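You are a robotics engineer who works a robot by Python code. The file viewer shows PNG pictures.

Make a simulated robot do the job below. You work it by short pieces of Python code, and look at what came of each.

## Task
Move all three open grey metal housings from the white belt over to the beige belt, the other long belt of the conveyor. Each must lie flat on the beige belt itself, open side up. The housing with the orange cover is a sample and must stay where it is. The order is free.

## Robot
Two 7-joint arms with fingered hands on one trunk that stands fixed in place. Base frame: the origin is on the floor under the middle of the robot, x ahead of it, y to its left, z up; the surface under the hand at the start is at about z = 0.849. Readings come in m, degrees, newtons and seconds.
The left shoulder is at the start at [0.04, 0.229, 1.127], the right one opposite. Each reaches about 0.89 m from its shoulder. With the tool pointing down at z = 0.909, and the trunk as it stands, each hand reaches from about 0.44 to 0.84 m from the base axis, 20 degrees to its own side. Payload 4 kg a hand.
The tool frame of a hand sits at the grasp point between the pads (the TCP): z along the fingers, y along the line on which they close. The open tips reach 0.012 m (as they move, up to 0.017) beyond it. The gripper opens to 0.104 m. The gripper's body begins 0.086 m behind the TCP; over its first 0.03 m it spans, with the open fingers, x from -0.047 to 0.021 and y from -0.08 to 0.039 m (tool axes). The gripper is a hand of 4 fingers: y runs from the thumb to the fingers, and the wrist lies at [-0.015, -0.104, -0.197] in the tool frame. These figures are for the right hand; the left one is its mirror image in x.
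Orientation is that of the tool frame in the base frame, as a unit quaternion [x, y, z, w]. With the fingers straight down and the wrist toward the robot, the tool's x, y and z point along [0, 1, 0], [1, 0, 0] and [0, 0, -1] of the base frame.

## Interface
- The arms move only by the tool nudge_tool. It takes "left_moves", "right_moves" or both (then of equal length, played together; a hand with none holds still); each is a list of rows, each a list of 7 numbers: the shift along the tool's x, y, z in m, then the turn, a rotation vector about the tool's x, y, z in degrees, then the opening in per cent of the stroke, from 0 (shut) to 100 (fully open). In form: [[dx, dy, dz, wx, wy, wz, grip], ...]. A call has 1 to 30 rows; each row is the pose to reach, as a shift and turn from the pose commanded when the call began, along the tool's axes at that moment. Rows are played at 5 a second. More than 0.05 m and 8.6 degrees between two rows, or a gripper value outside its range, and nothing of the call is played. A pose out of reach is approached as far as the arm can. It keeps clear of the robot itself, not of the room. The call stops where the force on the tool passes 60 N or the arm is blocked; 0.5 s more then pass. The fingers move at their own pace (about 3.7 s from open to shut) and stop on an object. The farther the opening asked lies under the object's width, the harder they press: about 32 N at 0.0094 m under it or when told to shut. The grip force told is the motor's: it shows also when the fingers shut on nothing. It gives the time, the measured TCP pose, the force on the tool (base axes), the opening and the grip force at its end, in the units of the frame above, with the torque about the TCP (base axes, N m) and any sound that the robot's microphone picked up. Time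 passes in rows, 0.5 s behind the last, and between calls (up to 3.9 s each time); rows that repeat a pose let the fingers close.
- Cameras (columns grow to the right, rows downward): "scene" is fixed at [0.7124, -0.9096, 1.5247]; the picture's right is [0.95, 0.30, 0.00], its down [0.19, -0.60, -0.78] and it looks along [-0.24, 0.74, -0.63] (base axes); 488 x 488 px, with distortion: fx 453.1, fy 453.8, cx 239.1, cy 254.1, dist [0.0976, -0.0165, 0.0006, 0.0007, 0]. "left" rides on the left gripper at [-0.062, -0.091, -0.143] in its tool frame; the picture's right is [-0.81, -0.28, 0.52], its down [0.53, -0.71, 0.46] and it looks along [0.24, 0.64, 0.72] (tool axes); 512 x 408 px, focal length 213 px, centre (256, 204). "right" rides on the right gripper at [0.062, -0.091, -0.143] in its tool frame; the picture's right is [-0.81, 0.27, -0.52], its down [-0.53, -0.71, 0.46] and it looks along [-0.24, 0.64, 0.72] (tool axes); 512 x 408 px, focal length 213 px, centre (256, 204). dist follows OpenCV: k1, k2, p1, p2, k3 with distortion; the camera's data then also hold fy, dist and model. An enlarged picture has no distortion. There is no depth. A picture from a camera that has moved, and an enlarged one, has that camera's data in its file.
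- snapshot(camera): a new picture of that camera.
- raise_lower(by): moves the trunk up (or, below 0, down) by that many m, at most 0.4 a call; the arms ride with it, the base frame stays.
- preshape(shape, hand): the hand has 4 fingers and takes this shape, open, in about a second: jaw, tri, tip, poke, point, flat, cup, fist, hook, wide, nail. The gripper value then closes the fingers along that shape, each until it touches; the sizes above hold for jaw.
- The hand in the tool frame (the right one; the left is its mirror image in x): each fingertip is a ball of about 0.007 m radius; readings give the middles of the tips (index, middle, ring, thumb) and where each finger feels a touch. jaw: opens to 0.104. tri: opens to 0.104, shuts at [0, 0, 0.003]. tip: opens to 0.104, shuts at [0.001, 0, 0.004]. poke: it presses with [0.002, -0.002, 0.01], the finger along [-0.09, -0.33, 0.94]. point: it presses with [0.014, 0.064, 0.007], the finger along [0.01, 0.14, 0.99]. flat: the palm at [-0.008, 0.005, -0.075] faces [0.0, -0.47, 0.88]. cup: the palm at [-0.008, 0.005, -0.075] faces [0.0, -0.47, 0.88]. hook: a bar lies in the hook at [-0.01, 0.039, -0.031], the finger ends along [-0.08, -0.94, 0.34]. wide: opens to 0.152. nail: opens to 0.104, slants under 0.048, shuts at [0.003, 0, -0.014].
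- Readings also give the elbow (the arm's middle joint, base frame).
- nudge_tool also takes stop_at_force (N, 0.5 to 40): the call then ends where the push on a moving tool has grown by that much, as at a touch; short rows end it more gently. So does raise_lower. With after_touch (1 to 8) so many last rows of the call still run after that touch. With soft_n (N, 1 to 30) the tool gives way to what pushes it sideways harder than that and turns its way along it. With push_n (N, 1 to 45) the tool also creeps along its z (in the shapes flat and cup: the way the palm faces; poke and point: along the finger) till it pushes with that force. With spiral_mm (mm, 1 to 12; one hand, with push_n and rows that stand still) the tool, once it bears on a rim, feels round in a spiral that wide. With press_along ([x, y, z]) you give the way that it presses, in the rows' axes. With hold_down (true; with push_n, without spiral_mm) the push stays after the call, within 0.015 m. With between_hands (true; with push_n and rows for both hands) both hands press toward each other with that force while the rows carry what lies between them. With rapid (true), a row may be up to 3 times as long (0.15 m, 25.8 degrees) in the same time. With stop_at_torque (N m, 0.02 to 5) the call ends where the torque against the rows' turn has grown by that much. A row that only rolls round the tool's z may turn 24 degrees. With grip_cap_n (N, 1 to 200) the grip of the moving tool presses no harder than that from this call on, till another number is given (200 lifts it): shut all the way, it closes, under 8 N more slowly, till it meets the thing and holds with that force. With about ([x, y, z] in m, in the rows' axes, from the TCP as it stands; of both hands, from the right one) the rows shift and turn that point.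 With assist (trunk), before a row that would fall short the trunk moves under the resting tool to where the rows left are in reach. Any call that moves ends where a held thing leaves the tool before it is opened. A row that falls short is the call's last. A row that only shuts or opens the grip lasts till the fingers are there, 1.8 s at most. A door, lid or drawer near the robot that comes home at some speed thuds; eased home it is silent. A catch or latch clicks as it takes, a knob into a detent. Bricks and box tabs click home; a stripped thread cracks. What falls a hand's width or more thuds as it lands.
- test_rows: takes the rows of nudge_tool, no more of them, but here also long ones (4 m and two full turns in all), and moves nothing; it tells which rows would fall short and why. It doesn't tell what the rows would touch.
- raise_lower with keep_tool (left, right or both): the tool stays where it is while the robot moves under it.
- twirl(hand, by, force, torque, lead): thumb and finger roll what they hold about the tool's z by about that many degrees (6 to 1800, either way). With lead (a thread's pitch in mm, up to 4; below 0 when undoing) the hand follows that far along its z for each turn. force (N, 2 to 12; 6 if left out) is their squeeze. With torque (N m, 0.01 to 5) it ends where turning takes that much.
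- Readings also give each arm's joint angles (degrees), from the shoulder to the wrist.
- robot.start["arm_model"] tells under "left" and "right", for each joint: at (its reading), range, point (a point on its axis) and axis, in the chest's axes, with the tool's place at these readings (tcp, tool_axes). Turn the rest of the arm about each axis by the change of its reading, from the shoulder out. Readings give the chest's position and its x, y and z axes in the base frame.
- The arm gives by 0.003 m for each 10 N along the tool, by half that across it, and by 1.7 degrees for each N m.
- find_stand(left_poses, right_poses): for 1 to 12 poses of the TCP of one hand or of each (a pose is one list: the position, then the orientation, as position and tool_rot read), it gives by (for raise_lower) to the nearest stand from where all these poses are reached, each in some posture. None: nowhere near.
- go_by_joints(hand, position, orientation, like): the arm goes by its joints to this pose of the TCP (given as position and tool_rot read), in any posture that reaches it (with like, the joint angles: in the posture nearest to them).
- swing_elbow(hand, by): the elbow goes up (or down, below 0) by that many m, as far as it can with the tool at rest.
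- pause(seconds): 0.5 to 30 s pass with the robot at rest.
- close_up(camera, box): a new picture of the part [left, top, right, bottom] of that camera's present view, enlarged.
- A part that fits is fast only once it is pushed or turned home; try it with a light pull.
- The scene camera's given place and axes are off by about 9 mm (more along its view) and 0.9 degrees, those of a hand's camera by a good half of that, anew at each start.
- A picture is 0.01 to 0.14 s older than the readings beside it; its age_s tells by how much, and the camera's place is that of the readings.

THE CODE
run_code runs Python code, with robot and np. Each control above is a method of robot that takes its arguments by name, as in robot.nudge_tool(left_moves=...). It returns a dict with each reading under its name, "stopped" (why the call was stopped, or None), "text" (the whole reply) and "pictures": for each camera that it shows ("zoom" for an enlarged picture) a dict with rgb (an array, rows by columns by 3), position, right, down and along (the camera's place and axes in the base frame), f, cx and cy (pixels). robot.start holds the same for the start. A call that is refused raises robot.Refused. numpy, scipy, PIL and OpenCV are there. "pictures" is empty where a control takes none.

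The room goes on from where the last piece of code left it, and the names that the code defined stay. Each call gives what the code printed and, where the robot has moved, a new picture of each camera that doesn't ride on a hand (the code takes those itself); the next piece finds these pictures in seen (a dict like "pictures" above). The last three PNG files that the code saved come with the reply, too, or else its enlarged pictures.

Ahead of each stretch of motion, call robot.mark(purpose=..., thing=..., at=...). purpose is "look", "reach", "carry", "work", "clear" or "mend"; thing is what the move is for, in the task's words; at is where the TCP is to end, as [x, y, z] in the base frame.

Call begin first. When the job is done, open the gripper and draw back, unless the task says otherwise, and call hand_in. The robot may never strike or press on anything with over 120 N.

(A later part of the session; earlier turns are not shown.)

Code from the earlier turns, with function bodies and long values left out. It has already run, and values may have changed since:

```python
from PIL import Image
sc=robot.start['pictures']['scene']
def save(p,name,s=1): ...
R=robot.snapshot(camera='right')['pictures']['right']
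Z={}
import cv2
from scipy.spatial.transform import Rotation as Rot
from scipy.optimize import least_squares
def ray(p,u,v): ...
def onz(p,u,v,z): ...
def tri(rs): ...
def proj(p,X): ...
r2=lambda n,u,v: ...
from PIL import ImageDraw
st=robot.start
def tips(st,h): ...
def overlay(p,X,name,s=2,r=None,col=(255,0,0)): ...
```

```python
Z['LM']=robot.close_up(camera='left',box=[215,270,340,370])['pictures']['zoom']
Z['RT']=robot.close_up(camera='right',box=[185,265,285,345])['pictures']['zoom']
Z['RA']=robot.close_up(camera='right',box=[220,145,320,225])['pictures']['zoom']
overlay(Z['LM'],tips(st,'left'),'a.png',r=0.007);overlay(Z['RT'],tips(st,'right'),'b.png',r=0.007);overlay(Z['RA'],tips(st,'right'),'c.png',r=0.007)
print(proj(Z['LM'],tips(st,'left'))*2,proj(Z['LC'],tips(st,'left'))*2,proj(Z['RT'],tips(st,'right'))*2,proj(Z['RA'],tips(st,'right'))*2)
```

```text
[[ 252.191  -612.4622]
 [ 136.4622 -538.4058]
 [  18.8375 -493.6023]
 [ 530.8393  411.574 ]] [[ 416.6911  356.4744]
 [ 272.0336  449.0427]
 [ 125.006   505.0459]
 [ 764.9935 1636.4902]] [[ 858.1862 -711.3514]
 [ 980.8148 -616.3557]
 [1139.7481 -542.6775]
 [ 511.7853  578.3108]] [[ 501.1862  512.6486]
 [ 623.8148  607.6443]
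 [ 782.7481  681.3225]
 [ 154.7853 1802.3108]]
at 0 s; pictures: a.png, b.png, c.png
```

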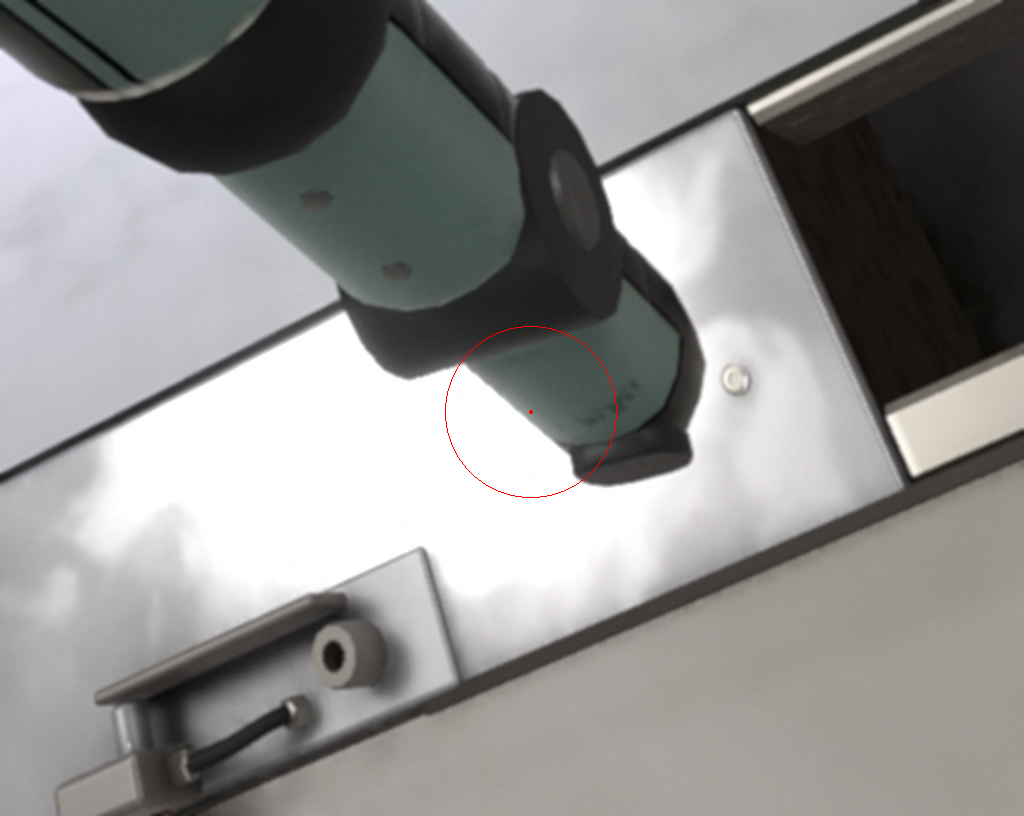

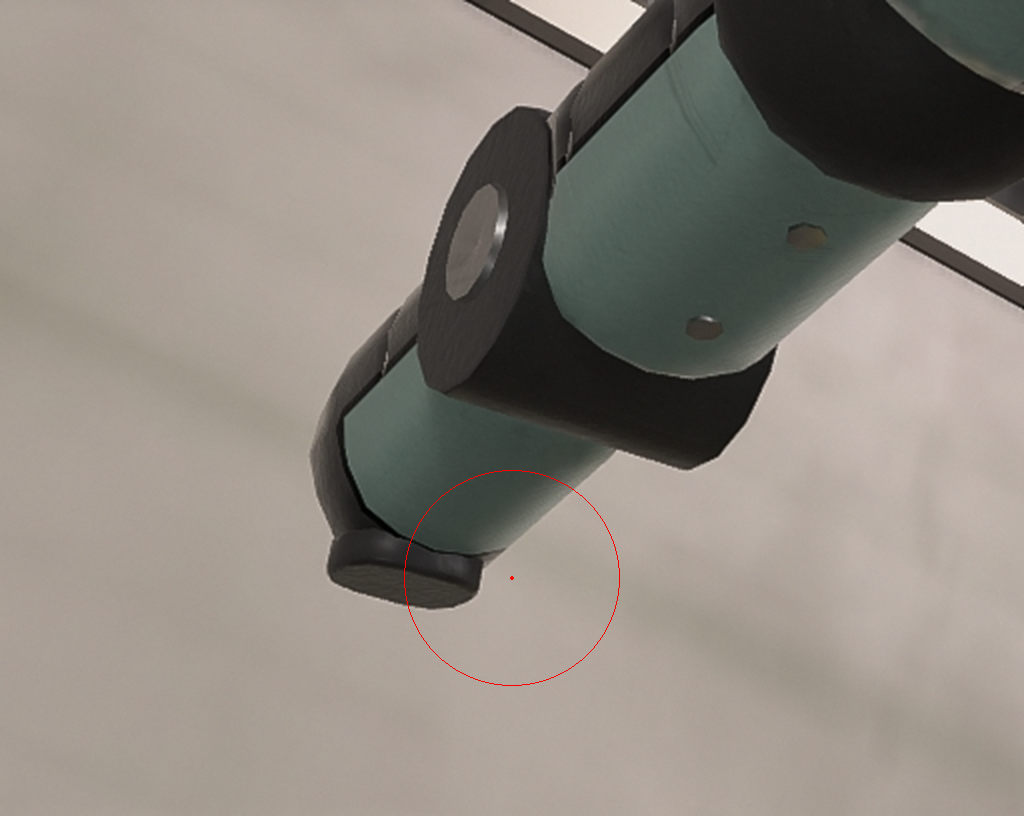

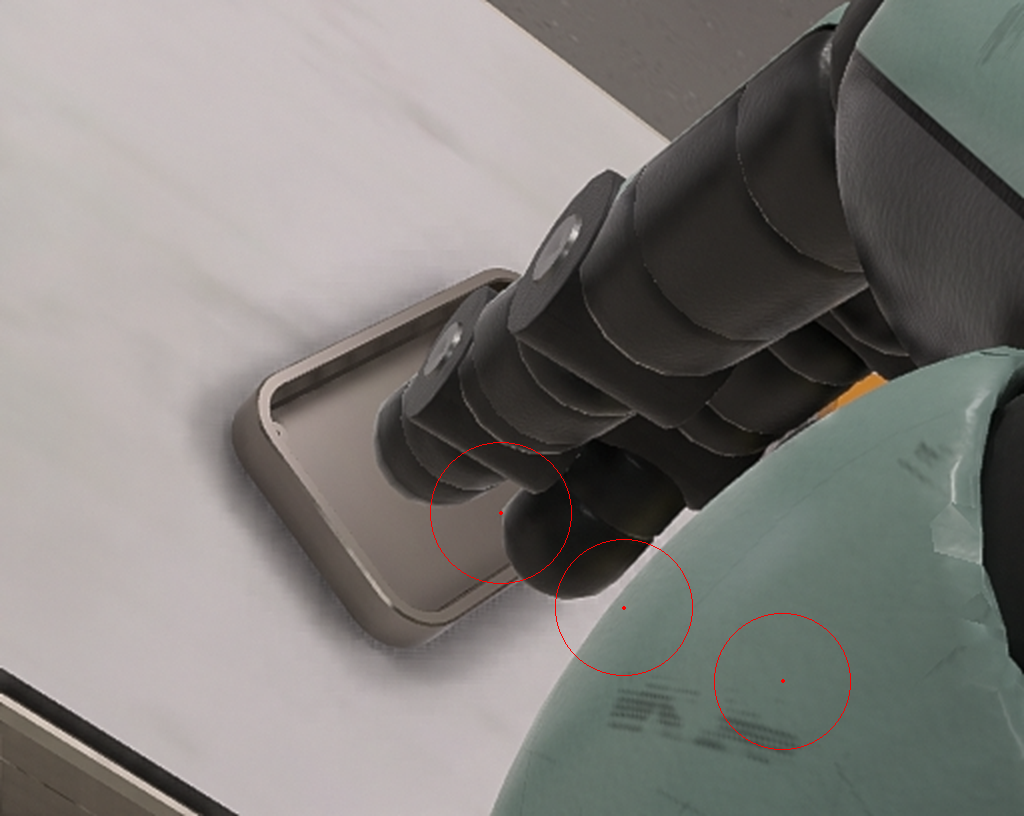

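```python
camof=lambda n: 'left' if n[0]=='L' else 'right' if n[0]=='R' else 'scene'
def corr(p,c):
    M=np.stack([p['right'],p['down'],p['along']],1)
    q=dict(p); q['position']=p['position']+M@c[:3]
    M2=M@Rot.from_rotvec(c[3:]).as_matrix()
    q['right'],q['down'],q['along']=M2.T
    return q
tl,tr=tips(st,'left'),tips(st,'right')
known=[('SR',131,574,tr[3]),('SR',748,782,tr[2]),('SL',171,659,tl[3]),('SL',762,745,tl[0]),('LM',620,365,tl[3]),('LC',474,320,tl[0]),('LC',346,414,tl[1]),('RT',420,460,tr[3]),('RA',446,434,tr[0]),('RA',572,530,tr[1])]
free={'rivet':[('SM',412,764),('LM',735,380)],'post':[('SM',424,501),('LM',333,655)],'pw':[('SM',602,853),('LM',738,110)],'pb':[('SM',272,800),('LM',904,487)]}
# bosses: (housing, sx, sy)
boss=[('A',-1,1,'A',346,259),('A',1,1,'A',779,545),('A',1,-1,'A',612,711),('A',-1,-1,'A',177,409),('A',-1,1,'RA',279,433),
('B',1,1,'B',657,429),('B',-1,1,'B',268,436),('B',1,1,'LB',189,357),('B',1,-1,'LB',351,180),('B',-1,-1,'LB',799,413),('B',-1,1,'LB',610,617),('B',1,1,'RB',491,205),('B',1,-1,'RB',791,338),('B',-1,1,'RB',260,495),
('C',-1,1,'C',275,467),('C',1,1,'C',610,439),('C',-1,1,'LC',555,622),('C',-1,-1,'LC',668,470)]
def unpack(x):
    C=dict(scene=x[0:6],left=x[6:12],right=x[12:18])
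    H=dict(A=x[18:21],B=x[21:24],C=x[24:27]); a,b,z=x[27:30]
    F={k:x[30+3*i:33+3*i] for i,k in enumerate(free)}
    return C,H,a,b,z,F
def hp(h,u,v,z):
    c,s=np.cos(h[2]),np.sin(h[2]); return np.array([h[0]+c*u-s*v,h[1]+s*u+c*v,z])
def err(n,u,v,X,C):
    p=corr(Z[n],C[camof(n)]); d=(X-p['position'])@p['along']
    return (proj(p,X)[0]-[u/2,v/2])*d/p['f']
def res(x):
    C,H,a,b,z,F=unpack(x); r=[]
    for n,u,v,X in known: r+=list(err(n,u,v,X,C)/0.001)
    for k in free:
        for n,u,v in free[k]: r+=list(err(n,u,v,F[k],C)/0.0006)
    for h,sx,sy,n,u,v in boss: r+=list(err(n,u,v,hp(H[h],sx*a,sy*b,z),C)/0.0004)
    for k,(sp,sr) in dict(scene=(0.007,0.01),left=(0.004,0.006),right=(0.004,0.006)).items():
        r+=list(C[k][:3]/sp)+list(C[k][3:]/sr)
    return np.array(r)
x0=np.r_[np.zeros(18),0.71,-0.33,-0.48,0.65,0.01,0.33,0.81,0.22,0.46,0.04,0.021,0.86,np.concatenate([tri([r2(*o) for o in free[k]])[0] for k in free])]
sol=least_squares(res,x0); C,H,a,b,zb,F=unpack(sol.x)
cov=np.linalg.inv(sol.jac.T@sol.jac); sd=np.sqrt(np.diag(cov))
print(C);print({k:(v[:2],np.degrees(v[2])) for k,v in H.items()},a,b,zb,F); print(sd[18:30]); print(np.round(sol.fun,1))
```

```text
{'scene': array([-0.0012,  0.0016,  0.0069, -0.0017,  0.0074,  0.0035]), 'left': array([-0.0058,  0.0032, -0.0014, -0.0012, -0.0044,  0.0044]), 'right': array([ 0.0053,  0.0069, -0.0001, -0.0045,  0.0003, -0.0027])}
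{'A': (array([ 0.7142, -0.329 ]), np.float64(-27.666350055817524)), 'B': (array([0.6577, 0.0181]), np.float64(19.19245323382477)), 'C': (array([0.818 , 0.2246]), np.float64(26.168619438273986))} 0.039902663471889366 0.021490649963612832 0.8530899286989179 {'rivet': array([0.557 , 0.2114, 0.8477]), 'post': array([0.5399, 0.3093, 0.8623]), 'pw': array([0.6047, 0.1884, 0.8461]), 'pb': array([0.529 , 0.1884, 0.8463])}
[0.0012 0.0009 0.0059 0.0009 0.0011 0.004  0.0013 0.0017 0.0087 0.0002
 0.0001 0.0011]
[ 0.2 -0.6 -0.8  0.4 -0.3 -0.1  0.1  0.4 -0.8 -0.3  1.   0.3 -0.7  0.3
  0.5 -0.1  0.1 -0.1 -0.1  0.1  0.2 -0.1  0.2  0.2  0.4 -0.1  0.3  0.2
 -0.5  0.2 -0.4 -0.4  0.2 -0.   0.1  0.1  0.3  0.  -0.3 -0.2  0.   0.1
  0.1  0.2 -0.1  0.1  0.  -0.2  0.6 -0.   0.2  0.1  0.   0.7  0.1 -0.1
 -0.  -0.3  0.2 -0.2  0.4 -0.2 -0.6  0.6 -0.9  0.4  0.4 -0.3 -0.3 -0.6
 -0.1  0.1 -0.2  0.2  1.  -0.2  0.7  0.3 -1.4  0.8 -0.4 -0.2 -0.7  0.7
  1.3  1.7 -0.  -0.8  0.  -0.5]
at 0 s; pictures: none, as the robot has not moved
```

```python
ZC={n:corr(Z[n],C[camof(n)]) for n in Z}; scc=corr(sc,C['scene'])
def outline(h,l,w,r,z,n=10):
    P=[]
    for i,(sx,sy) in enumerate([(1,1),(-1,1),(-1,-1),(1,-1)]):
        for t in np.linspace(0,np.pi/2,n)+i*np.pi/2:
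            P.append(hp(h,sx*(l/2-r)+r*np.cos(t),sy*(w/2-r)+r*np.sin(t),z))
    return np.array(P+[P[0]])
def ov2(p,curves,name,s=2):
    im=Image.fromarray(np.asarray(p['rgb']).astype(np.uint8)); im=im.resize((im.width*s,im.height*s),Image.LANCZOS)
    d=ImageDraw.Draw(im)
    for cv,col in zip(curves,[(255,0,0),(0,200,0),(0,0,255),(255,0,255)]*5):
        d.line([tuple(q) for q in proj(p,cv)*s],fill=col)
    im.save(name)
for n,h,f in (('A','A','a'),('RB','B','b'),('C','C','c')):
    ov2(ZC[n],[outline(H[h],0.098,0.061,0.011,0.8615),outline(H[h],0.098,0.061,0.011,0.8475)],f+'.png')
for nm,pts in dict(beige_near=[(75,855),(300,525),(440,345)],beige_far=[(340,970),(500,600),(595,370)],white_near=[(458,970),(580,580),(637,402)],white_far=[(840,970),(840,430)],block=[(440,322),(460,324)]).items():
    print(nm,[onz(scc,u/2,v/2,0.848) for u,v in pts])
print([onz(scc,u/2,v/2,0.863) for u,v in [(650,772),(783,802),(778,872),(642,833)]])
```

```text
beige_near [array([ 0.2902, -0.6161,  0.848 ]), array([ 0.2776, -0.198 ,  0.848 ]), array([0.2925, 0.2523, 0.848 ])]
beige_far [array([ 0.5252, -0.6379,  0.848 ]), array([ 0.5316, -0.2473,  0.848 ]), array([0.5318, 0.2488, 0.848 ])]
white_near [array([ 0.6057, -0.6135,  0.848 ]), array([ 0.6052, -0.1924,  0.848 ]), array([0.6043, 0.1805, 0.848 ])]
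white_far [array([ 0.8631, -0.5294,  0.848 ]), array([0.8664, 0.1882, 0.848 ])]
block [array([0.2683, 0.3223, 0.848 ]), array([0.3005, 0.3255, 0.848 ])]
[array([ 0.7125, -0.4204,  0.863 ]), array([ 0.8187, -0.4151,  0.863 ]), array([ 0.8171, -0.4781,  0.863 ]), array([ 0.7147, -0.4782,  0.863 ])]
at 0 s; pictures: a.png, b.png, c.png
```

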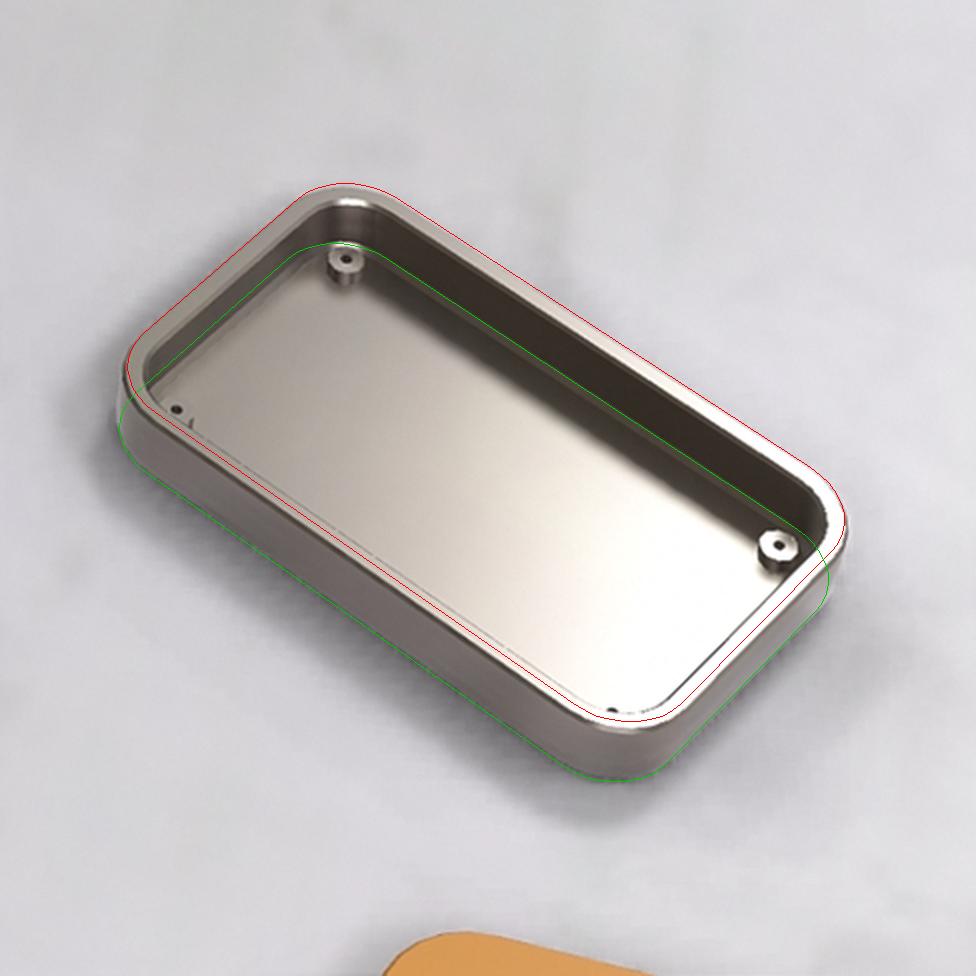

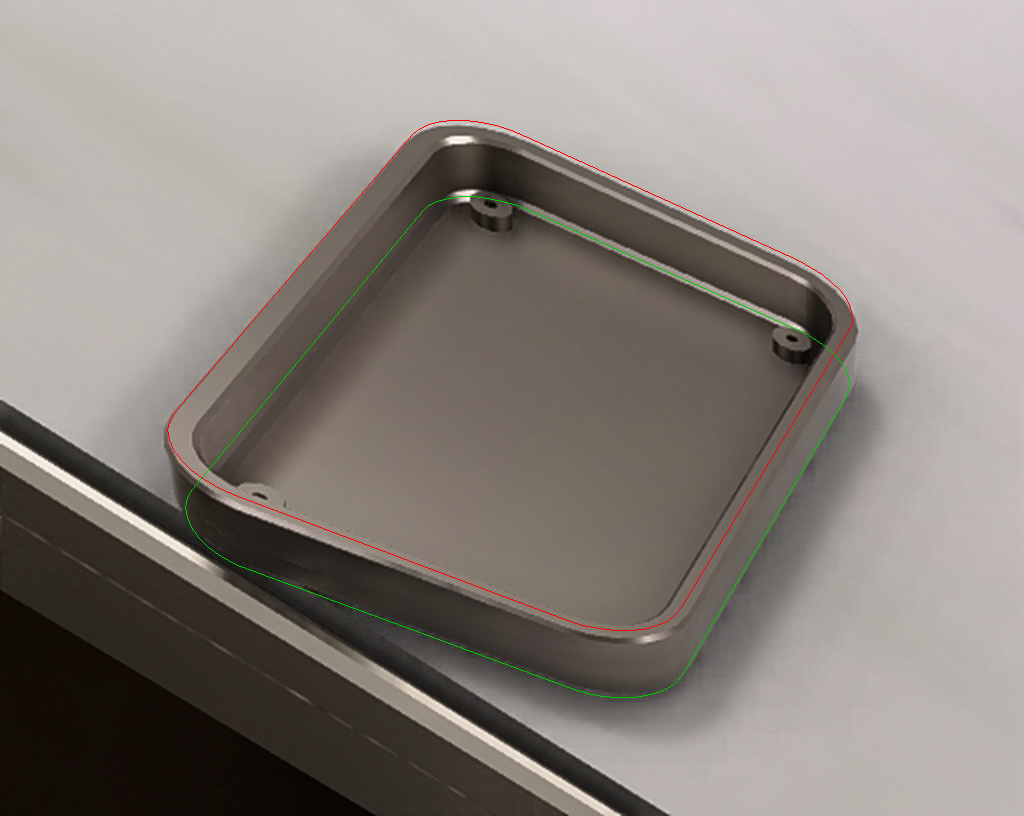

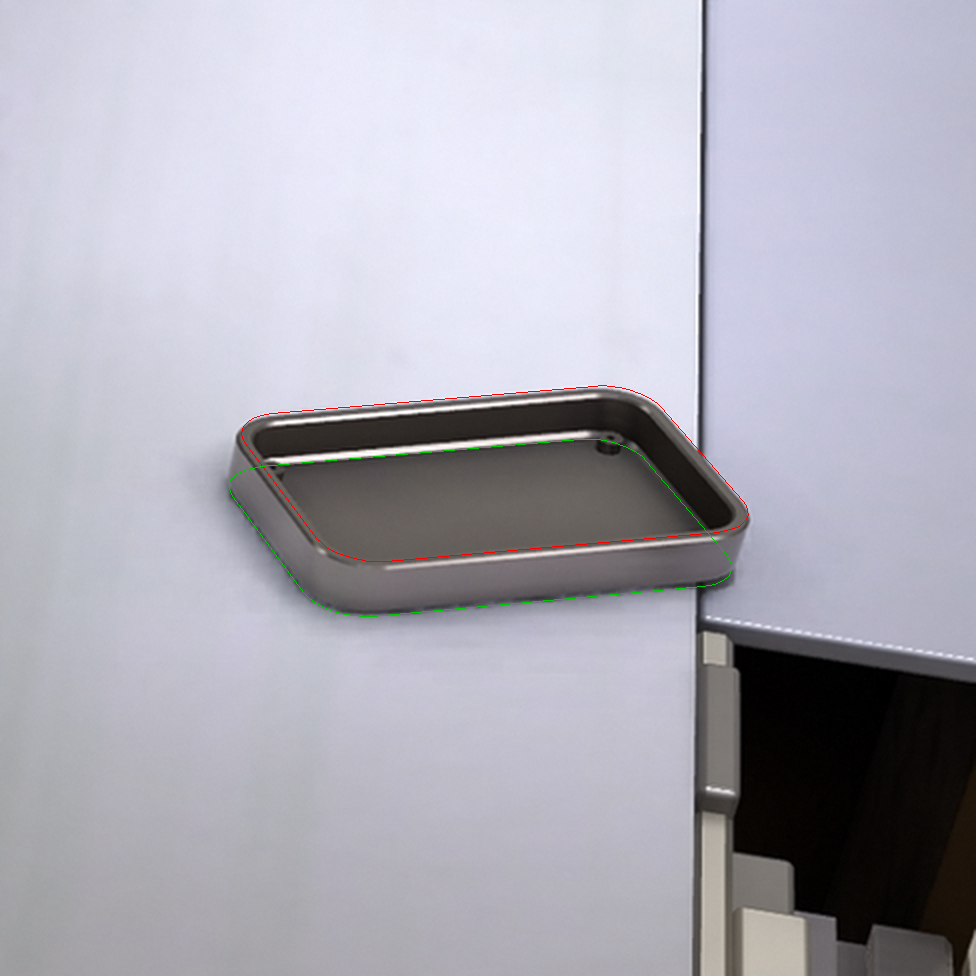

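```python
def Rtool(head,tilt=0,pitch=0):
    # tool y at heading (deg), z down; tilt about tool y, pitch about tool x
    h=np.radians(head); y=np.array([np.cos(h),np.sin(h),0]); z=np.array([0,0,-1.]); x=np.cross(y,z)
    return Rot.from_matrix(np.stack([x,y,z],1))*Rot.from_euler('y',tilt,degrees=True)*Rot.from_euler('x',pitch,degrees=True)
cmd={h:(np.array(st[h+'_position']),Rot.from_quat(st[h+'_tool_rot'])) for h in('left','right')}
def row(h,p,R,g):
    p0,R0=cmd[h]
    return [float(v) for v in np.r_[R0.inv().apply(np.array(p)-p0),np.degrees((R0.inv()*R).as_rotvec()),g]]
def test(h,poses):
    r=robot.test_rows(**{h+'_moves':[row(h,p,R,100) for p,R in poses]}); print(r['text'][:900]); print('--')
zg=0.861
test('right',[([0.714,-0.329,0.92],Rtool(62.3)),([0.714,-0.329,zg],Rtool(62.3)),([0.714,-0.329,0.92],Rtool(62.3)),([0.42,-0.30,0.92],Rtool(62.3)),([0.42,-0.30,zg],Rtool(62.3))])
test('left',[([0.658,0.018,0.92],Rtool(-70.8)),([0.658,0.018,zg],Rtool(-70.8)),([0.658,0.018,0.92],Rtool(-70.8)),([0.42,0.0,0.92],Rtool(-70.8)),([0.42,0.0,zg],Rtool(-70.8))])
for t in (0,8,15):
    print(t,Rtool(-63.8,t).apply([0,0,1]))
    test('left',[([0.81,0.221,0.92],Rtool(-63.8,t)),([0.81,0.221,zg],Rtool(-63.8,t))])
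test('left',[([0.818,0.2246,0.92],Rtool(26.2)),([0.818,0.2246,zg],Rtool(26.2)),([0.818,0.2246,0.92],Rtool(26.2)),([0.43,0.17,0.92],Rtool(-30)),([0.43,0.17,zg],Rtool(-30))])
print(robot.find_stand(left_poses=[[0.81,0.221,zg]+list(Rtool(-63.8).as_quat())])['text'])
```

```text
right hand would fall short: row 1, 2, 3 (row 1: the arm is stretched; short by 0.004 m and 1.0 degrees; another posture of the arm reaches the last pose; with assist the robot looks for a place from which the rows are in reach)
right fingertips at the last pose, as now bent (base frame): [[0.44, -0.245, 0.858], [0.456, -0.252, 0.858], [0.471, -0.26, 0.862], [0.391, -0.351, 0.859]]
--
every row is in reach
left fingertips at the last pose, as now bent (base frame): [[0.432, -0.056, 0.859], [0.448, -0.051, 0.858], [0.465, -0.046, 0.862], [0.399, 0.057, 0.86]]
--
0 [ 0.  0. -1.]
left hand would fall short: row 1, 2 (row 1: the arm is stretched; short by 0.067 m and 15.0 degrees; no clear posture reaches the last pose from here; with assist the robot looks for a place from which the rows are in reach)
left fingertips at the last pose, as now bent (base frame): [[0.829, 0.167, 0.86], [0.845, 0.173, 0.859], [0.86, 0.18, 0.863], [0.783, 0.275, 0.861]]
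--
8 [ 0.1249  0.0614 -0.9903]
left hand would fall short: row 1, 2 (row 1: the arm is stretched; short by 0.05 m and 11.0 degrees; no clear posture reaches the last pose from here; with assist the robot looks for a place from which the rows are in reach)
left fingertips at the last pose, as now bent (base frame): [[0.829, 0.167, 0.859], [0.845, 0.174, 0.86], [0.86, 0.18, 0.867], [0.783, 0.275, 0.861]]
--
15 [ 0.2322  0.1143 -0.9659]
left hand would fall short: row 1, 2 (row 1: the arm is stretched; short by 0.03 m and 7.0 degrees; no clear posture reaches the last pose from here; with assist the robot looks for a place from which the rows are in reach)
left fingertips at the last pose, as now bent (base frame): [[0.83, 0.167, 0.858], [0.845, 0.174, 0.862], [0.86, 0.18, 0.87], [0.783, 0.275, 0.861]]
--
left hand would fall short: row 1, 2, 3 (row 1: the arm is stretched; short by 0.018 m and 2.0 degrees; another posture of the arm reaches the last pose; with assist the robot looks for a place from which the rows are in reach)
left fingertips at the last pose, as now bent (base frame): [[0.476, 0.137, 0.86], [0.485, 0.151, 0.859], [0.495, 0.165, 0.863], [0.378, 0.201, 0.861]]
--
by: None
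at 0 s; pictures: scene
```

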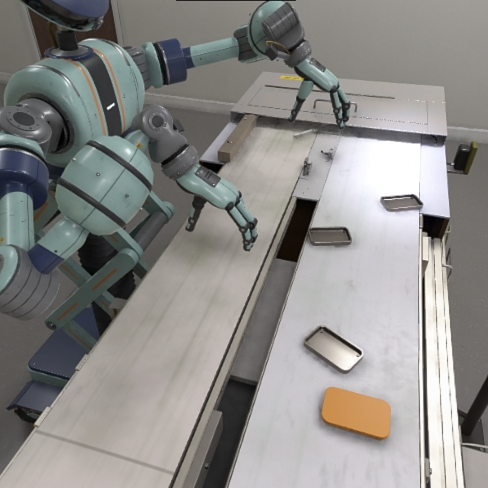

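```python
AM=st['arm_model']; chp=np.array(st['chest position']); chR=np.array(st['chest axes']).T
def fk(h,q):
    m=AM[h]; R=np.eye(3); t=np.zeros(3); pts=[]
    for i in range(7):
        pt=np.array(m['point'][i]); pts.append(R@pt+t)
        Ri=Rot.from_rotvec(np.array(m['axis'][i])*np.radians(q[i]-m['at'][i])).as_matrix()
        t=R@(pt-Ri@pt)+t; R=R@Ri
    return chp+chR@(R@np.array(m['tcp'])+t), Rot.from_matrix(chR@R@np.array(m['tool_axes']).T), chp+np.array(pts)@chR.T
print(fk('left',st['left_joint angles'])[0],fk('left',st['left_joint angles'])[1].as_quat())
def ik(h,p,R,q0):
    rg=np.array(AM[h]['range'])
    def f(q):
        pp,RR,_=fk(h,q); return np.r_[(pp-p)*1000,np.degrees((RR*R.inv()).as_rotvec())*3,(q-q0)*0.01]
    s=least_squares(f,np.clip(q0,rg[:,0]+.1,rg[:,1]-.1),bounds=(rg[:,0],rg[:,1])); return s.x,np.linalg.norm(s.fun[:6])
def chain(h,poses,q=None):
    q=np.array(st[h+'_joint angles']) if q is None else np.array(q)
    for p,R in poses:
        q,e=ik(h,np.array(p),R,q); P=fk(h,q)[2]; print(np.round(p,3),np.round(q),round(e,1),'elbow',np.round(P[3],2),'d',round(np.linalg.norm(P[5]-P[1]),3))
for t in (-8,-10):
    ps=[([0.712,-0.328,0.92],Rtool(62.3,t)),([0.712,-0.328,zg],Rtool(62.3,t)),([0.712,-0.328,0.92],Rtool(62.3,t)),([0.42,-0.30,0.92],Rtool(62.3,t)),([0.42,-0.30,zg],Rtool(62.3,t))]
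    chain('right',ps);test('right',ps)
for t,hd in ((36,-63.8),(40,-63.8),(40,-90),(40,-105)):
    ps=[([0.658,0.018,zg],Rtool(-70.8)),([0.42,-0.02,zg],Rtool(-80)),([0.818,0.2246,0.92],Rtool(-63.8,t)),([0.818,0.2246,zg],Rtool(-63.8,t)),([0.818,0.2246,0.92],Rtool(-63.8,t)),([0.43,0.17,0.92],Rtool(hd,t)),([0.43,0.17,zg],Rtool(hd,t))]
    print(t,hd);chain('left',ps);test('left',ps)
```

```text
[0.5632 0.1455 1.0944] [0.7064 0.7078 0.0055 0.0048]
[ 0.712 -0.328  0.92 ] [ 72.  29. -34.  41.  73. -82. -66.] 0.0 elbow [ 0.34 -0.38  1.06] d 0.64
[ 0.712 -0.328  0.861] [ 68.  28. -34.  38.  73. -77. -70.] 0.0 elbow [ 0.34 -0.37  1.03] d 0.644
[ 0.712 -0.328  0.92 ] [ 72.  29. -34.  41.  73. -82. -66.] 0.0 elbow [ 0.34 -0.38  1.06] d 0.64
[ 0.42 -0.3   0.92] [ 47.  83. -46. 125.  95. -57. -27.] 0.0 elbow [ 0.1  -0.57  1.1 ] d 0.357
[ 0.42  -0.3    0.861] [ 41.  82. -51. 124.  89. -49. -29.] 0.0 elbow [ 0.1  -0.57  1.09] d 0.364
every row is in reach
right fingertips at the last pose, as now bent (base frame): [[0.441, -0.245, 0.858], [0.456, -0.252, 0.859], [0.471, -0.26, 0.865], [0.392, -0.351, 0.86]]
--
[ 0.712 -0.328  0.92 ] [ 71.  30. -35.  45.  73. -81. -64.] 0.0 elbow [ 0.34 -0.39  1.05] d 0.633
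[ 0.712 -0.328  0.861] [ 66.  29. -35.  43.  73. -76. -68.] 0.0 elbow [ 0.33 -0.38  1.03] d 0.637
[ 0.712 -0.328  0.92 ] [ 71.  30. -35.  45.  73. -81. -64.] 0.0 elbow [ 0.34 -0.39  1.05] d 0.633
[ 0.42 -0.3   0.92] [ 47.  84. -47. 127.  93. -55. -26.] 0.0 elbow [ 0.1  -0.57  1.1 ] d 0.351
[ 0.42  -0.3    0.861] [ 41.  83. -51. 125.  87. -48. -27.] 0.0 elbow [ 0.1  -0.57  1.09] d 0.357
every row is in reach
right fingertips at the last pose, as now bent (base frame): [[0.441, -0.245, 0.857], [0.456, -0.252, 0.86], [0.471, -0.26, 0.866], [0.392, -0.351, 0.86]]
--
36 -63.8
[0.658 0.018 0.861] [ 72.  14. -64.  56.  85. -67. -38.] 0.0 elbow [0.37 0.29 1.03] d 0.611
[ 0.42  -0.02   0.861] [ 60.  30. -67. 114.  71. -70.  -4.] 0.0 elbow [0.32 0.38 0.98] d 0.409
[0.818 0.225 0.92 ] [ 77.  21. -60.  40.  75. -48. -66.] 0.0 elbow [0.37 0.33 1.07] d 0.642
[0.818 0.225 0.861] [ 73.  18. -59.  35.  76. -42. -71.] 0.0 elbow [0.36 0.31 1.04] d 0.648
[0.818 0.225 0.92 ] [ 77.  21. -60.  40.  75. -48. -66.] 0.0 elbow [0.37 0.33 1.07] d 0.642
[0.43 0.17 0.92] [ 37.  52. -40. 144.  41. -81.  -7.] 6.8 elbow [0.2  0.49 0.96] d 0.263
[0.43  0.17  0.861] [ 27.  53. -44. 143.  28. -72.  -7.] 0.0 elbow [0.16 0.49 0.94] d 0.27
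left hand would fall short: row 6, 7 (row 6: joint 4 at its end (1 is at the shoulder); short by 0.01 m and 0.0 degrees; another posture of the arm reaches the last pose; with assist the robot looks for a place from which the rows are in reach)
left fingertips at the last pose, as now bent (base frame): [[0.452, 0.118, 0.857], [0.465, 0.123, 0.866], [0.476, 0.127, 0.879], [0.404, 0.224, 0.861]]
--
40 -63.8
[0.658 0.018 0.861] [ 72.  14. -64.  56.  85. -67. -38.] 0.0 elbow [0.37 0.29 1.03] d 0.611
[ 0.42  -0.02   0.861] [ 60.  30. -67. 114.  71. -70.  -4.] 0.0 elbow [0.32 0.38 0.98] d 0.409
[0.818 0.225 0.92 ] [ 76.  23. -63.  46.  71. -44. -62.] 0.0 elbow [0.36 0.34 1.06] d 0.631
[0.818 0.225 0.861] [ 71.  21. -62.  42.  72. -38. -66.] 0.0 elbow [0.36 0.33 1.04] d 0.639
[0.818 0.225 0.92 ] [ 76.  23. -63.  46.  71. -44. -62.] 0.0 elbow [0.36 0.34 1.06] d 0.631
[0.43 0.17 0.92] [ 33.  47. -35. 144.  37. -84. -12.] 13.6 elbow [0.19 0.47 0.93] d 0.263
[0.43  0.17  0.861] [ 21.  50. -39. 144.  22. -74. -12.] 0.0 elbow [0.15 0.48 0.91] d 0.263
left hand would fall short: row 6, 7 (row 6: joint 4 at its end (1 is at the shoulder); short by 0.019 m and 0.0 degrees; the last pose is in reach with the trunk moved by 0.05 m; with assist the robot looks for a place from which the rows are in reach)
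left fingertips at the last pose, as now bent (base frame): [[0.452, 0.118, 0.856], [0.465, 0.123, 0.867], [0.475, 0.126, 0.881], [0.404, 0.225, 0.861]]
--
40 -90
[0.658 0.018 0.861] [ 72.  14. -64.  56.  85. -67. -38.] 0.0 elbow [0.37 0.29 1.03] d 0.611
[ 0.42  -0.02   0.861] [ 60.  30. -67. 114.  71. -70.  -4.] 0.0 elbow [0.32 0.38 0.98] d 0.409
[0.818 0.225 0.92 ] [ 76.  23. -63.  46.  71. -44. -62.] 0.0 elbow [0.36 0.34 1.06] d 0.631
[0.818 0.225 0.861] [ 71.  21. -62.  42.  72. -38. -66.] 0.0 elbow [0.36 0.33 1.04] d 0.639
[0.818 0.225 0.92 ] [ 76.  23. -63.  46.  71. -44. -62.] 0.0 elbow [0.36 0.34 1.06] d 0.631
[0.43 0.17 0.92] [ 57.  72. -65. 140.  61. -44. -31.] 0.0 elbow [0.16 0.55 1.07] d 0.282
[0.43  0.17  0.861] [ 49.  71. -68. 137.  50. -38. -30.] 0.0 elbow [0.15 0.55 1.05] d 0.298
every row is in reach
left fingertips at the last pose, as now bent (base frame): [[0.426, 0.113, 0.856], [0.44, 0.112, 0.867], [0.45, 0.111, 0.881], [0.43, 0.23, 0.861]]
--
40 -105
[0.658 0.018 0.861] [ 72.  14. -64.  56.  85. -67. -38.] 0.0 elbow [0.37 0.29 1.03] d 0.611
[ 0.42  -0.02   0.861] [ 60.  30. -67. 114.  71. -70.  -4.] 0.0 elbow [0.32 0.38 0.98] d 0.409
[0.818 0.225 0.92 ] [ 76.  23. -63.  46.  71. -44. -62.] 0.0 elbow [0.36 0.34 1.06] d 0.631
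[0.818 0.225 0.861] [ 71.  21. -62.  42.  72. -38. -66.] 0.0 elbow [0.36 0.33 1.04] d 0.639
[0.818 0.225 0.92 ] [ 76.  23. -63.  46.  71. -44. -62.] 0.0 elbow [0.36 0.34 1.06] d 0.631
[0.43 0.17 0.92] [ 61.  74. -68. 133.  89. -39. -65.] 0.0 elbow [0.15 0.55 1.08] d 0.318
[0.43  0.17  0.861] [ 55.  73. -72. 131.  82. -33. -67.] 0.0 elbow [0.15 0.55 1.06] d 0.331
every row is in reach
left fingertips at the last pose, as now bent (base frame): [[0.411, 0.116, 0.856], [0.424, 0.111, 0.867], [0.434, 0.107, 0.881], [0.445, 0.228, 0.861]]
--
at 0 s; pictures: scene
```

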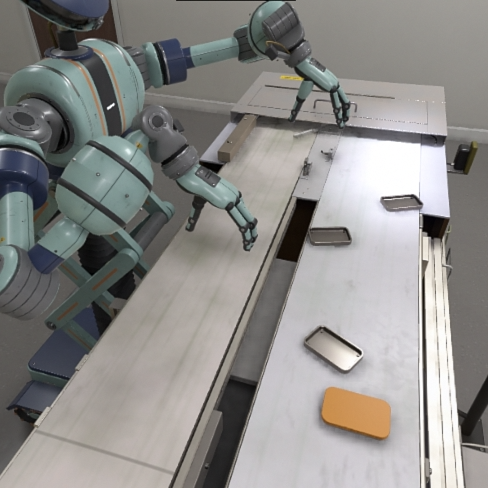

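```python
from scipy.spatial.transform import Slerp
from math import comb
grip={'left':100.,'right':100.}
last=st
def upd(r,show=True,hands=('left','right')):
    global last
    last=r
    for h in ('left','right'):
        if h+'_position' in r: cmd[h]=(np.array(r[h+'_position']),Rot.from_quat(r[h+'_tool_rot']))
    if show: print('\n'.join(l for l in r['text'].split('\n') if not any(l.startswith(o+'_') for o in ('left','right') if o not in hands)))
    return r
def bez(P,t):
    n=len(P)-1; return sum(comb(n,i)*((1-t)**(n-i)*t**i)[:,None]*np.array(P[i]) for i in range(n+1))
def plan(h,ctrl,R1,g1,vmax=0.042,wmax=7.8,rspan=(0,1),gspan=(0,1),nmin=3):
    p0,R0=cmd[h]; T=np.linspace(0,1,400); X=bez([p0]+list(ctrl),T)
    S=np.r_[0,np.cumsum(np.linalg.norm(np.diff(X,axis=0),axis=1))]; S/=S[-1]
    sl=Slerp([0,1],Rot.concatenate([R0,R1]))
    for n in range(nmin,31):
        tt=(np.arange(n)+.5)/n; v=np.sin(np.pi/2*np.clip(np.minimum(tt,1-tt)/0.3,0,1)); s=np.cumsum(v)/v.sum()
        P=np.stack([np.interp(s,S,X[:,i]) for i in range(3)],1)
        sr=np.clip((s-rspan[0])/(rspan[1]-rspan[0]),0,1); sg=np.clip((s-gspan[0])/(gspan[1]-gspan[0]),0,1)
        if np.linalg.norm(np.diff(np.r_[[p0],P],axis=0),axis=1).max()<=vmax and np.diff(np.r_[0,sr]).max()*np.degrees((R0.inv()*R1).magnitude())<=wmax: break
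    return [row(h,P[i],sl(sr[i]),grip[h]+(g1-grip[h])*sg[i]) for i in range(n)]
def play(h,rows,**k):
    r=robot.nudge_tool(**{h+'_moves':rows},**k); grip[h]=rows[-1][6]; print(len(rows),'rows'); return upd(r,hands=(h,))
RA=Rtool(62.3,-8); pA=np.array([0.7125,-0.3281,0.865])
robot.mark(purpose='reach',thing='open grey metal housing next to the sample',at=list(map(float,pA)))
upd(robot.preshape(shape='tri',hand='right'),hands=('right',))
rows=plan('right',[[0.69,-0.325,1.0],pA+[0,0,0.035]],RA,80,rspan=(0,0.9))
t=robot.test_rows(right_moves=rows)['text'];print(t)
if t.startswith('every row'):
    r=play('right',rows); print(tips(r,'right'))
```

```text
clock: 0.9
right_position: [0.4785, -0.2718, 1.028]
right_tool_rot: [0.707, 0.707, -0.002, 0.0]
right_wrist_force: [0.7, 0.0, 0.6]
right_torque: [-0.01, 0.02, 0.02]
right_width: 0.1021
right_finger_force: 0.1
right_shape: tri
right_fingertips: [[0.0093, 0.0578, 0.0025], [-0.0092, 0.0586, 0.0044], [-0.0256, -0.0072, -0.05], [0.0002, -0.0593, 0.0019]]
right_joint angles: [60.9, 57.7, -33.6, 129.2, 62.8, -103.6, 51.5]
right_elbow: [0.2249, -0.5116, 1.053]
trunk travel left (down, up): [-0.333, 0.174]
chest position: [0.0151, 0.0002, 1.1273]
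chest axes: [[0.9999, -0.0004, -0.0136], [0.0004, 1.0, 0.0], [0.0136, 0.0, 0.9999]]
every row is in reach
right fingertips at the last pose, as now bent (base frame): [[0.731, -0.272, 0.897], [0.747, -0.279, 0.899], [0.724, -0.341, 0.954], [0.684, -0.379, 0.899]]
12 rows
clock: 4.5
right_position: [0.7106, -0.3254, 0.9022]
right_tool_rot: [0.237, 0.969, -0.017, 0.067]
right_wrist_force: [-0.1, -1.0, -0.1]
right_torque: [0.0, -0.01, 0.01]
right_width: 0.0874
right_finger_force: 0.1
right_shape: tri
right_fingertips: [[0.0073, 0.0473, 0.0058], [-0.0092, 0.0486, 0.004], [-0.0248, -0.0083, -0.0561], [-0.0004, -0.0461, 0.0036]]
right_joint angles: [69.2, 33.7, -39.4, 49.9, 78.7, -79.4, -61.3]
right_elbow: [0.3236, -0.4054, 1.045]
right joints allow a turn about the tool's z of: [170.0, -10.0]
trunk travel left (down, up): [-0.333, 0.174]
chest position: [0.0153, 0.0002, 1.1273]
chest axes: [[0.9999, -0.0002, -0.0137], [0.0002, 1.0, 0.0], [0.0137, 0.0, 0.9999]]
[[ 0.7267 -0.2805  0.8954]
 [ 0.7416 -0.2868  0.8994]
 [ 0.7217 -0.3405  0.9612]
 [ 0.6901 -0.3667  0.8987]]
at 5 s; pictures: scene
```

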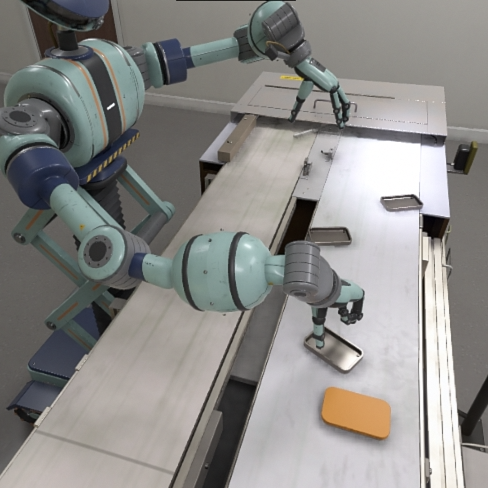

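```python
r=robot.snapshot(camera='right'); print(r['text']); p=corr(r['pictures']['right'],C['right'])
HO=lambda h,dz=0:[outline(h,0.099,0.062,0.011,0.8605+dz),outline(h,0.099,0.062,0.011,0.848+dz)]
ov2(p,HO(H['A']),'a.png')
print(r['pictures']['right']['position'], cmd['right'][0]+cmd['right'][1].apply([0.062,-0.091,-0.143]))
print(Rot.from_quat(st['right_tool_rot']).inv().apply(R['position']-np.array(st['right_position'])), cmd['right'][1].inv().apply(r['pictures']['right']['position']-cmd['right'][0]))
z=corr(robot.close_up(camera='scene',box=[285,285,385,385])['pictures']['zoom'],C['scene'])
overlay(z,tips(last,'right'),'b.png',r=0.007)
print(RA.as_quat())
```

```text
taken
[ 0.5968 -0.3692  1.0372] [ 0.5967 -0.3685  1.0354]
[ 0.0649 -0.0908 -0.1431] [ 0.0614 -0.0915 -0.1447]
[ 0.2388  0.9686 -0.0167  0.0677]
at 5 s; pictures: a.png, b.png
```

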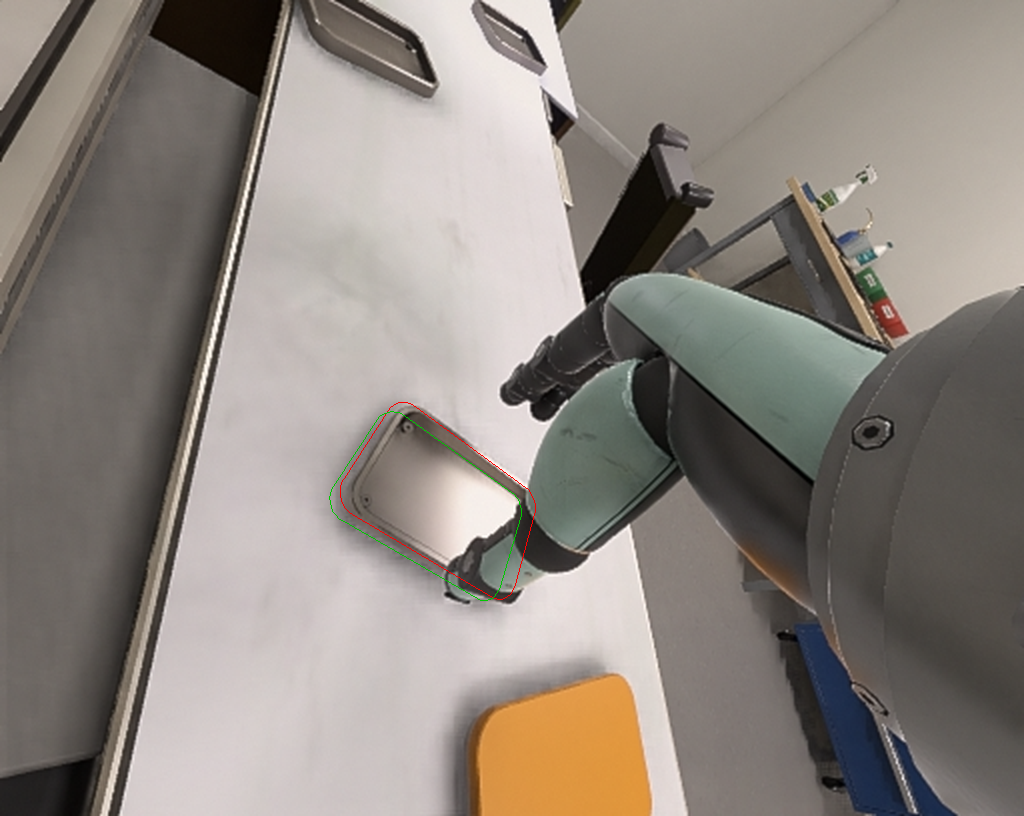

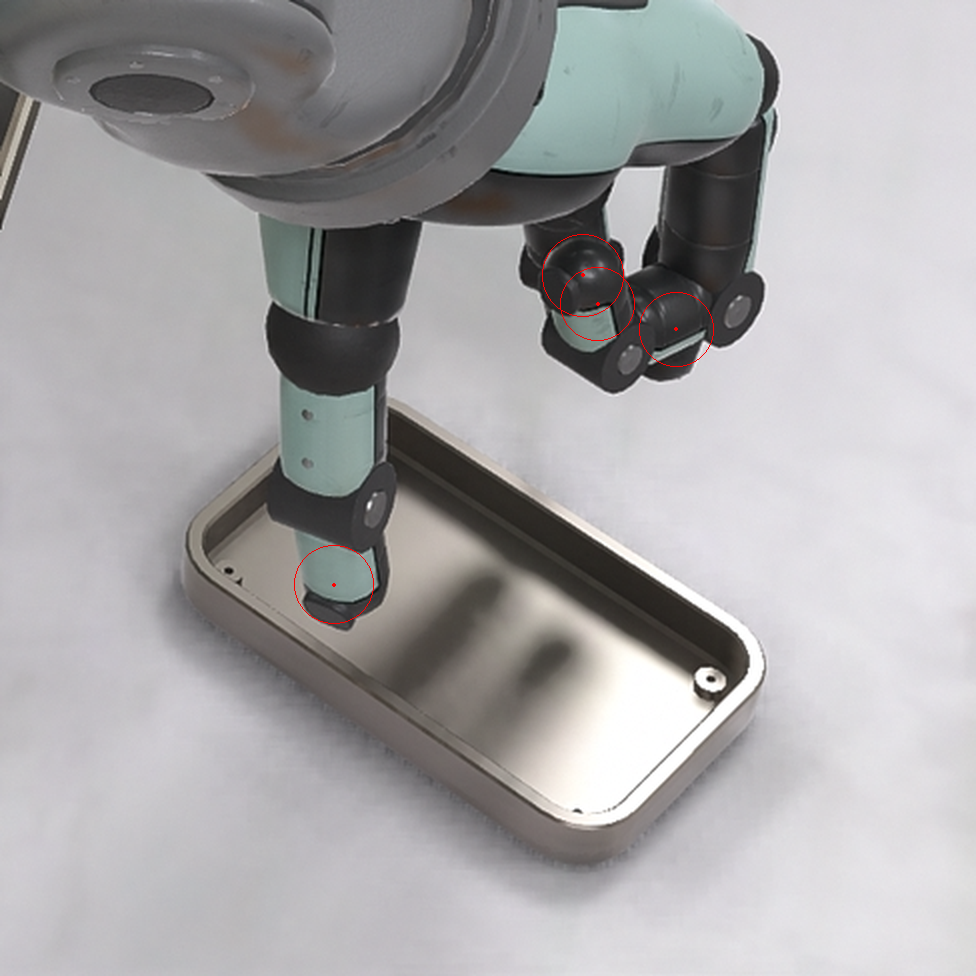

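```python
st1=last
Z['R1a']=robot.close_up(camera='right',box=[160,170,290,274])['pictures']['zoom']
Z['R1b']=robot.close_up(camera='right',box=[140,0,280,112])['pictures']['zoom']
Z['R1t']=robot.close_up(camera='right',box=[195,245,295,325])['pictures']['zoom']
Z['S1']=robot.close_up(camera='scene',box=[285,285,385,385])['pictures']['zoom']
for n,f in (('R1a','a'),('R1b','b'),('R1t','c')):
    X=np.array(list(tips(st1,'right'))+[hp(H[h],sx*a,sy*b,zb) for h in 'ABC' for sx in(-1,1) for sy in(-1,1)])
    overlay(corr(Z[n],C['right']),X,f+'.png'); print(n,np.round(proj(corr(Z[n],C['right']),X)*2).tolist())
```

```text
R1a [[741.0, 188.0], [855.0, 244.0], [1248.0, 497.0], [535.0, 925.0], [140.0, 618.0], [313.0, 332.0], [674.0, 943.0], [766.0, 652.0], [5.0, -1205.0], [-57.0, -1388.0], [398.0, -1010.0], [337.0, -1168.0], [681.0, -1177.0], [617.0, -1300.0], [854.0, -1078.0], [796.0, -1188.0]]
R1b [[834.0, 1413.0], [940.0, 1465.0], [1305.0, 1700.0], [643.0, 2098.0], [276.0, 1813.0], [436.0, 1547.0], [772.0, 2114.0], [857.0, 1844.0], [150.0, 120.0], [93.0, -50.0], [515.0, 300.0], [458.0, 153.0], [778.0, 145.0], [719.0, 31.0], [939.0, 238.0], [885.0, 135.0]]
R1t [[606.0, -521.0], [754.0, -448.0], [1265.0, -120.0], [338.0, 438.0], [-176.0, 39.0], [49.0, -333.0], [518.0, 460.0], [638.0, 83.0], [-351.0, -2331.0], [-432.0, -2569.0], [160.0, -2078.0], [80.0, -2284.0], [527.0, -2296.0], [445.0, -2455.0], [752.0, -2166.0], [677.0, -2309.0]]
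at 5 s; pictures: a.png, b.png, c.png
```

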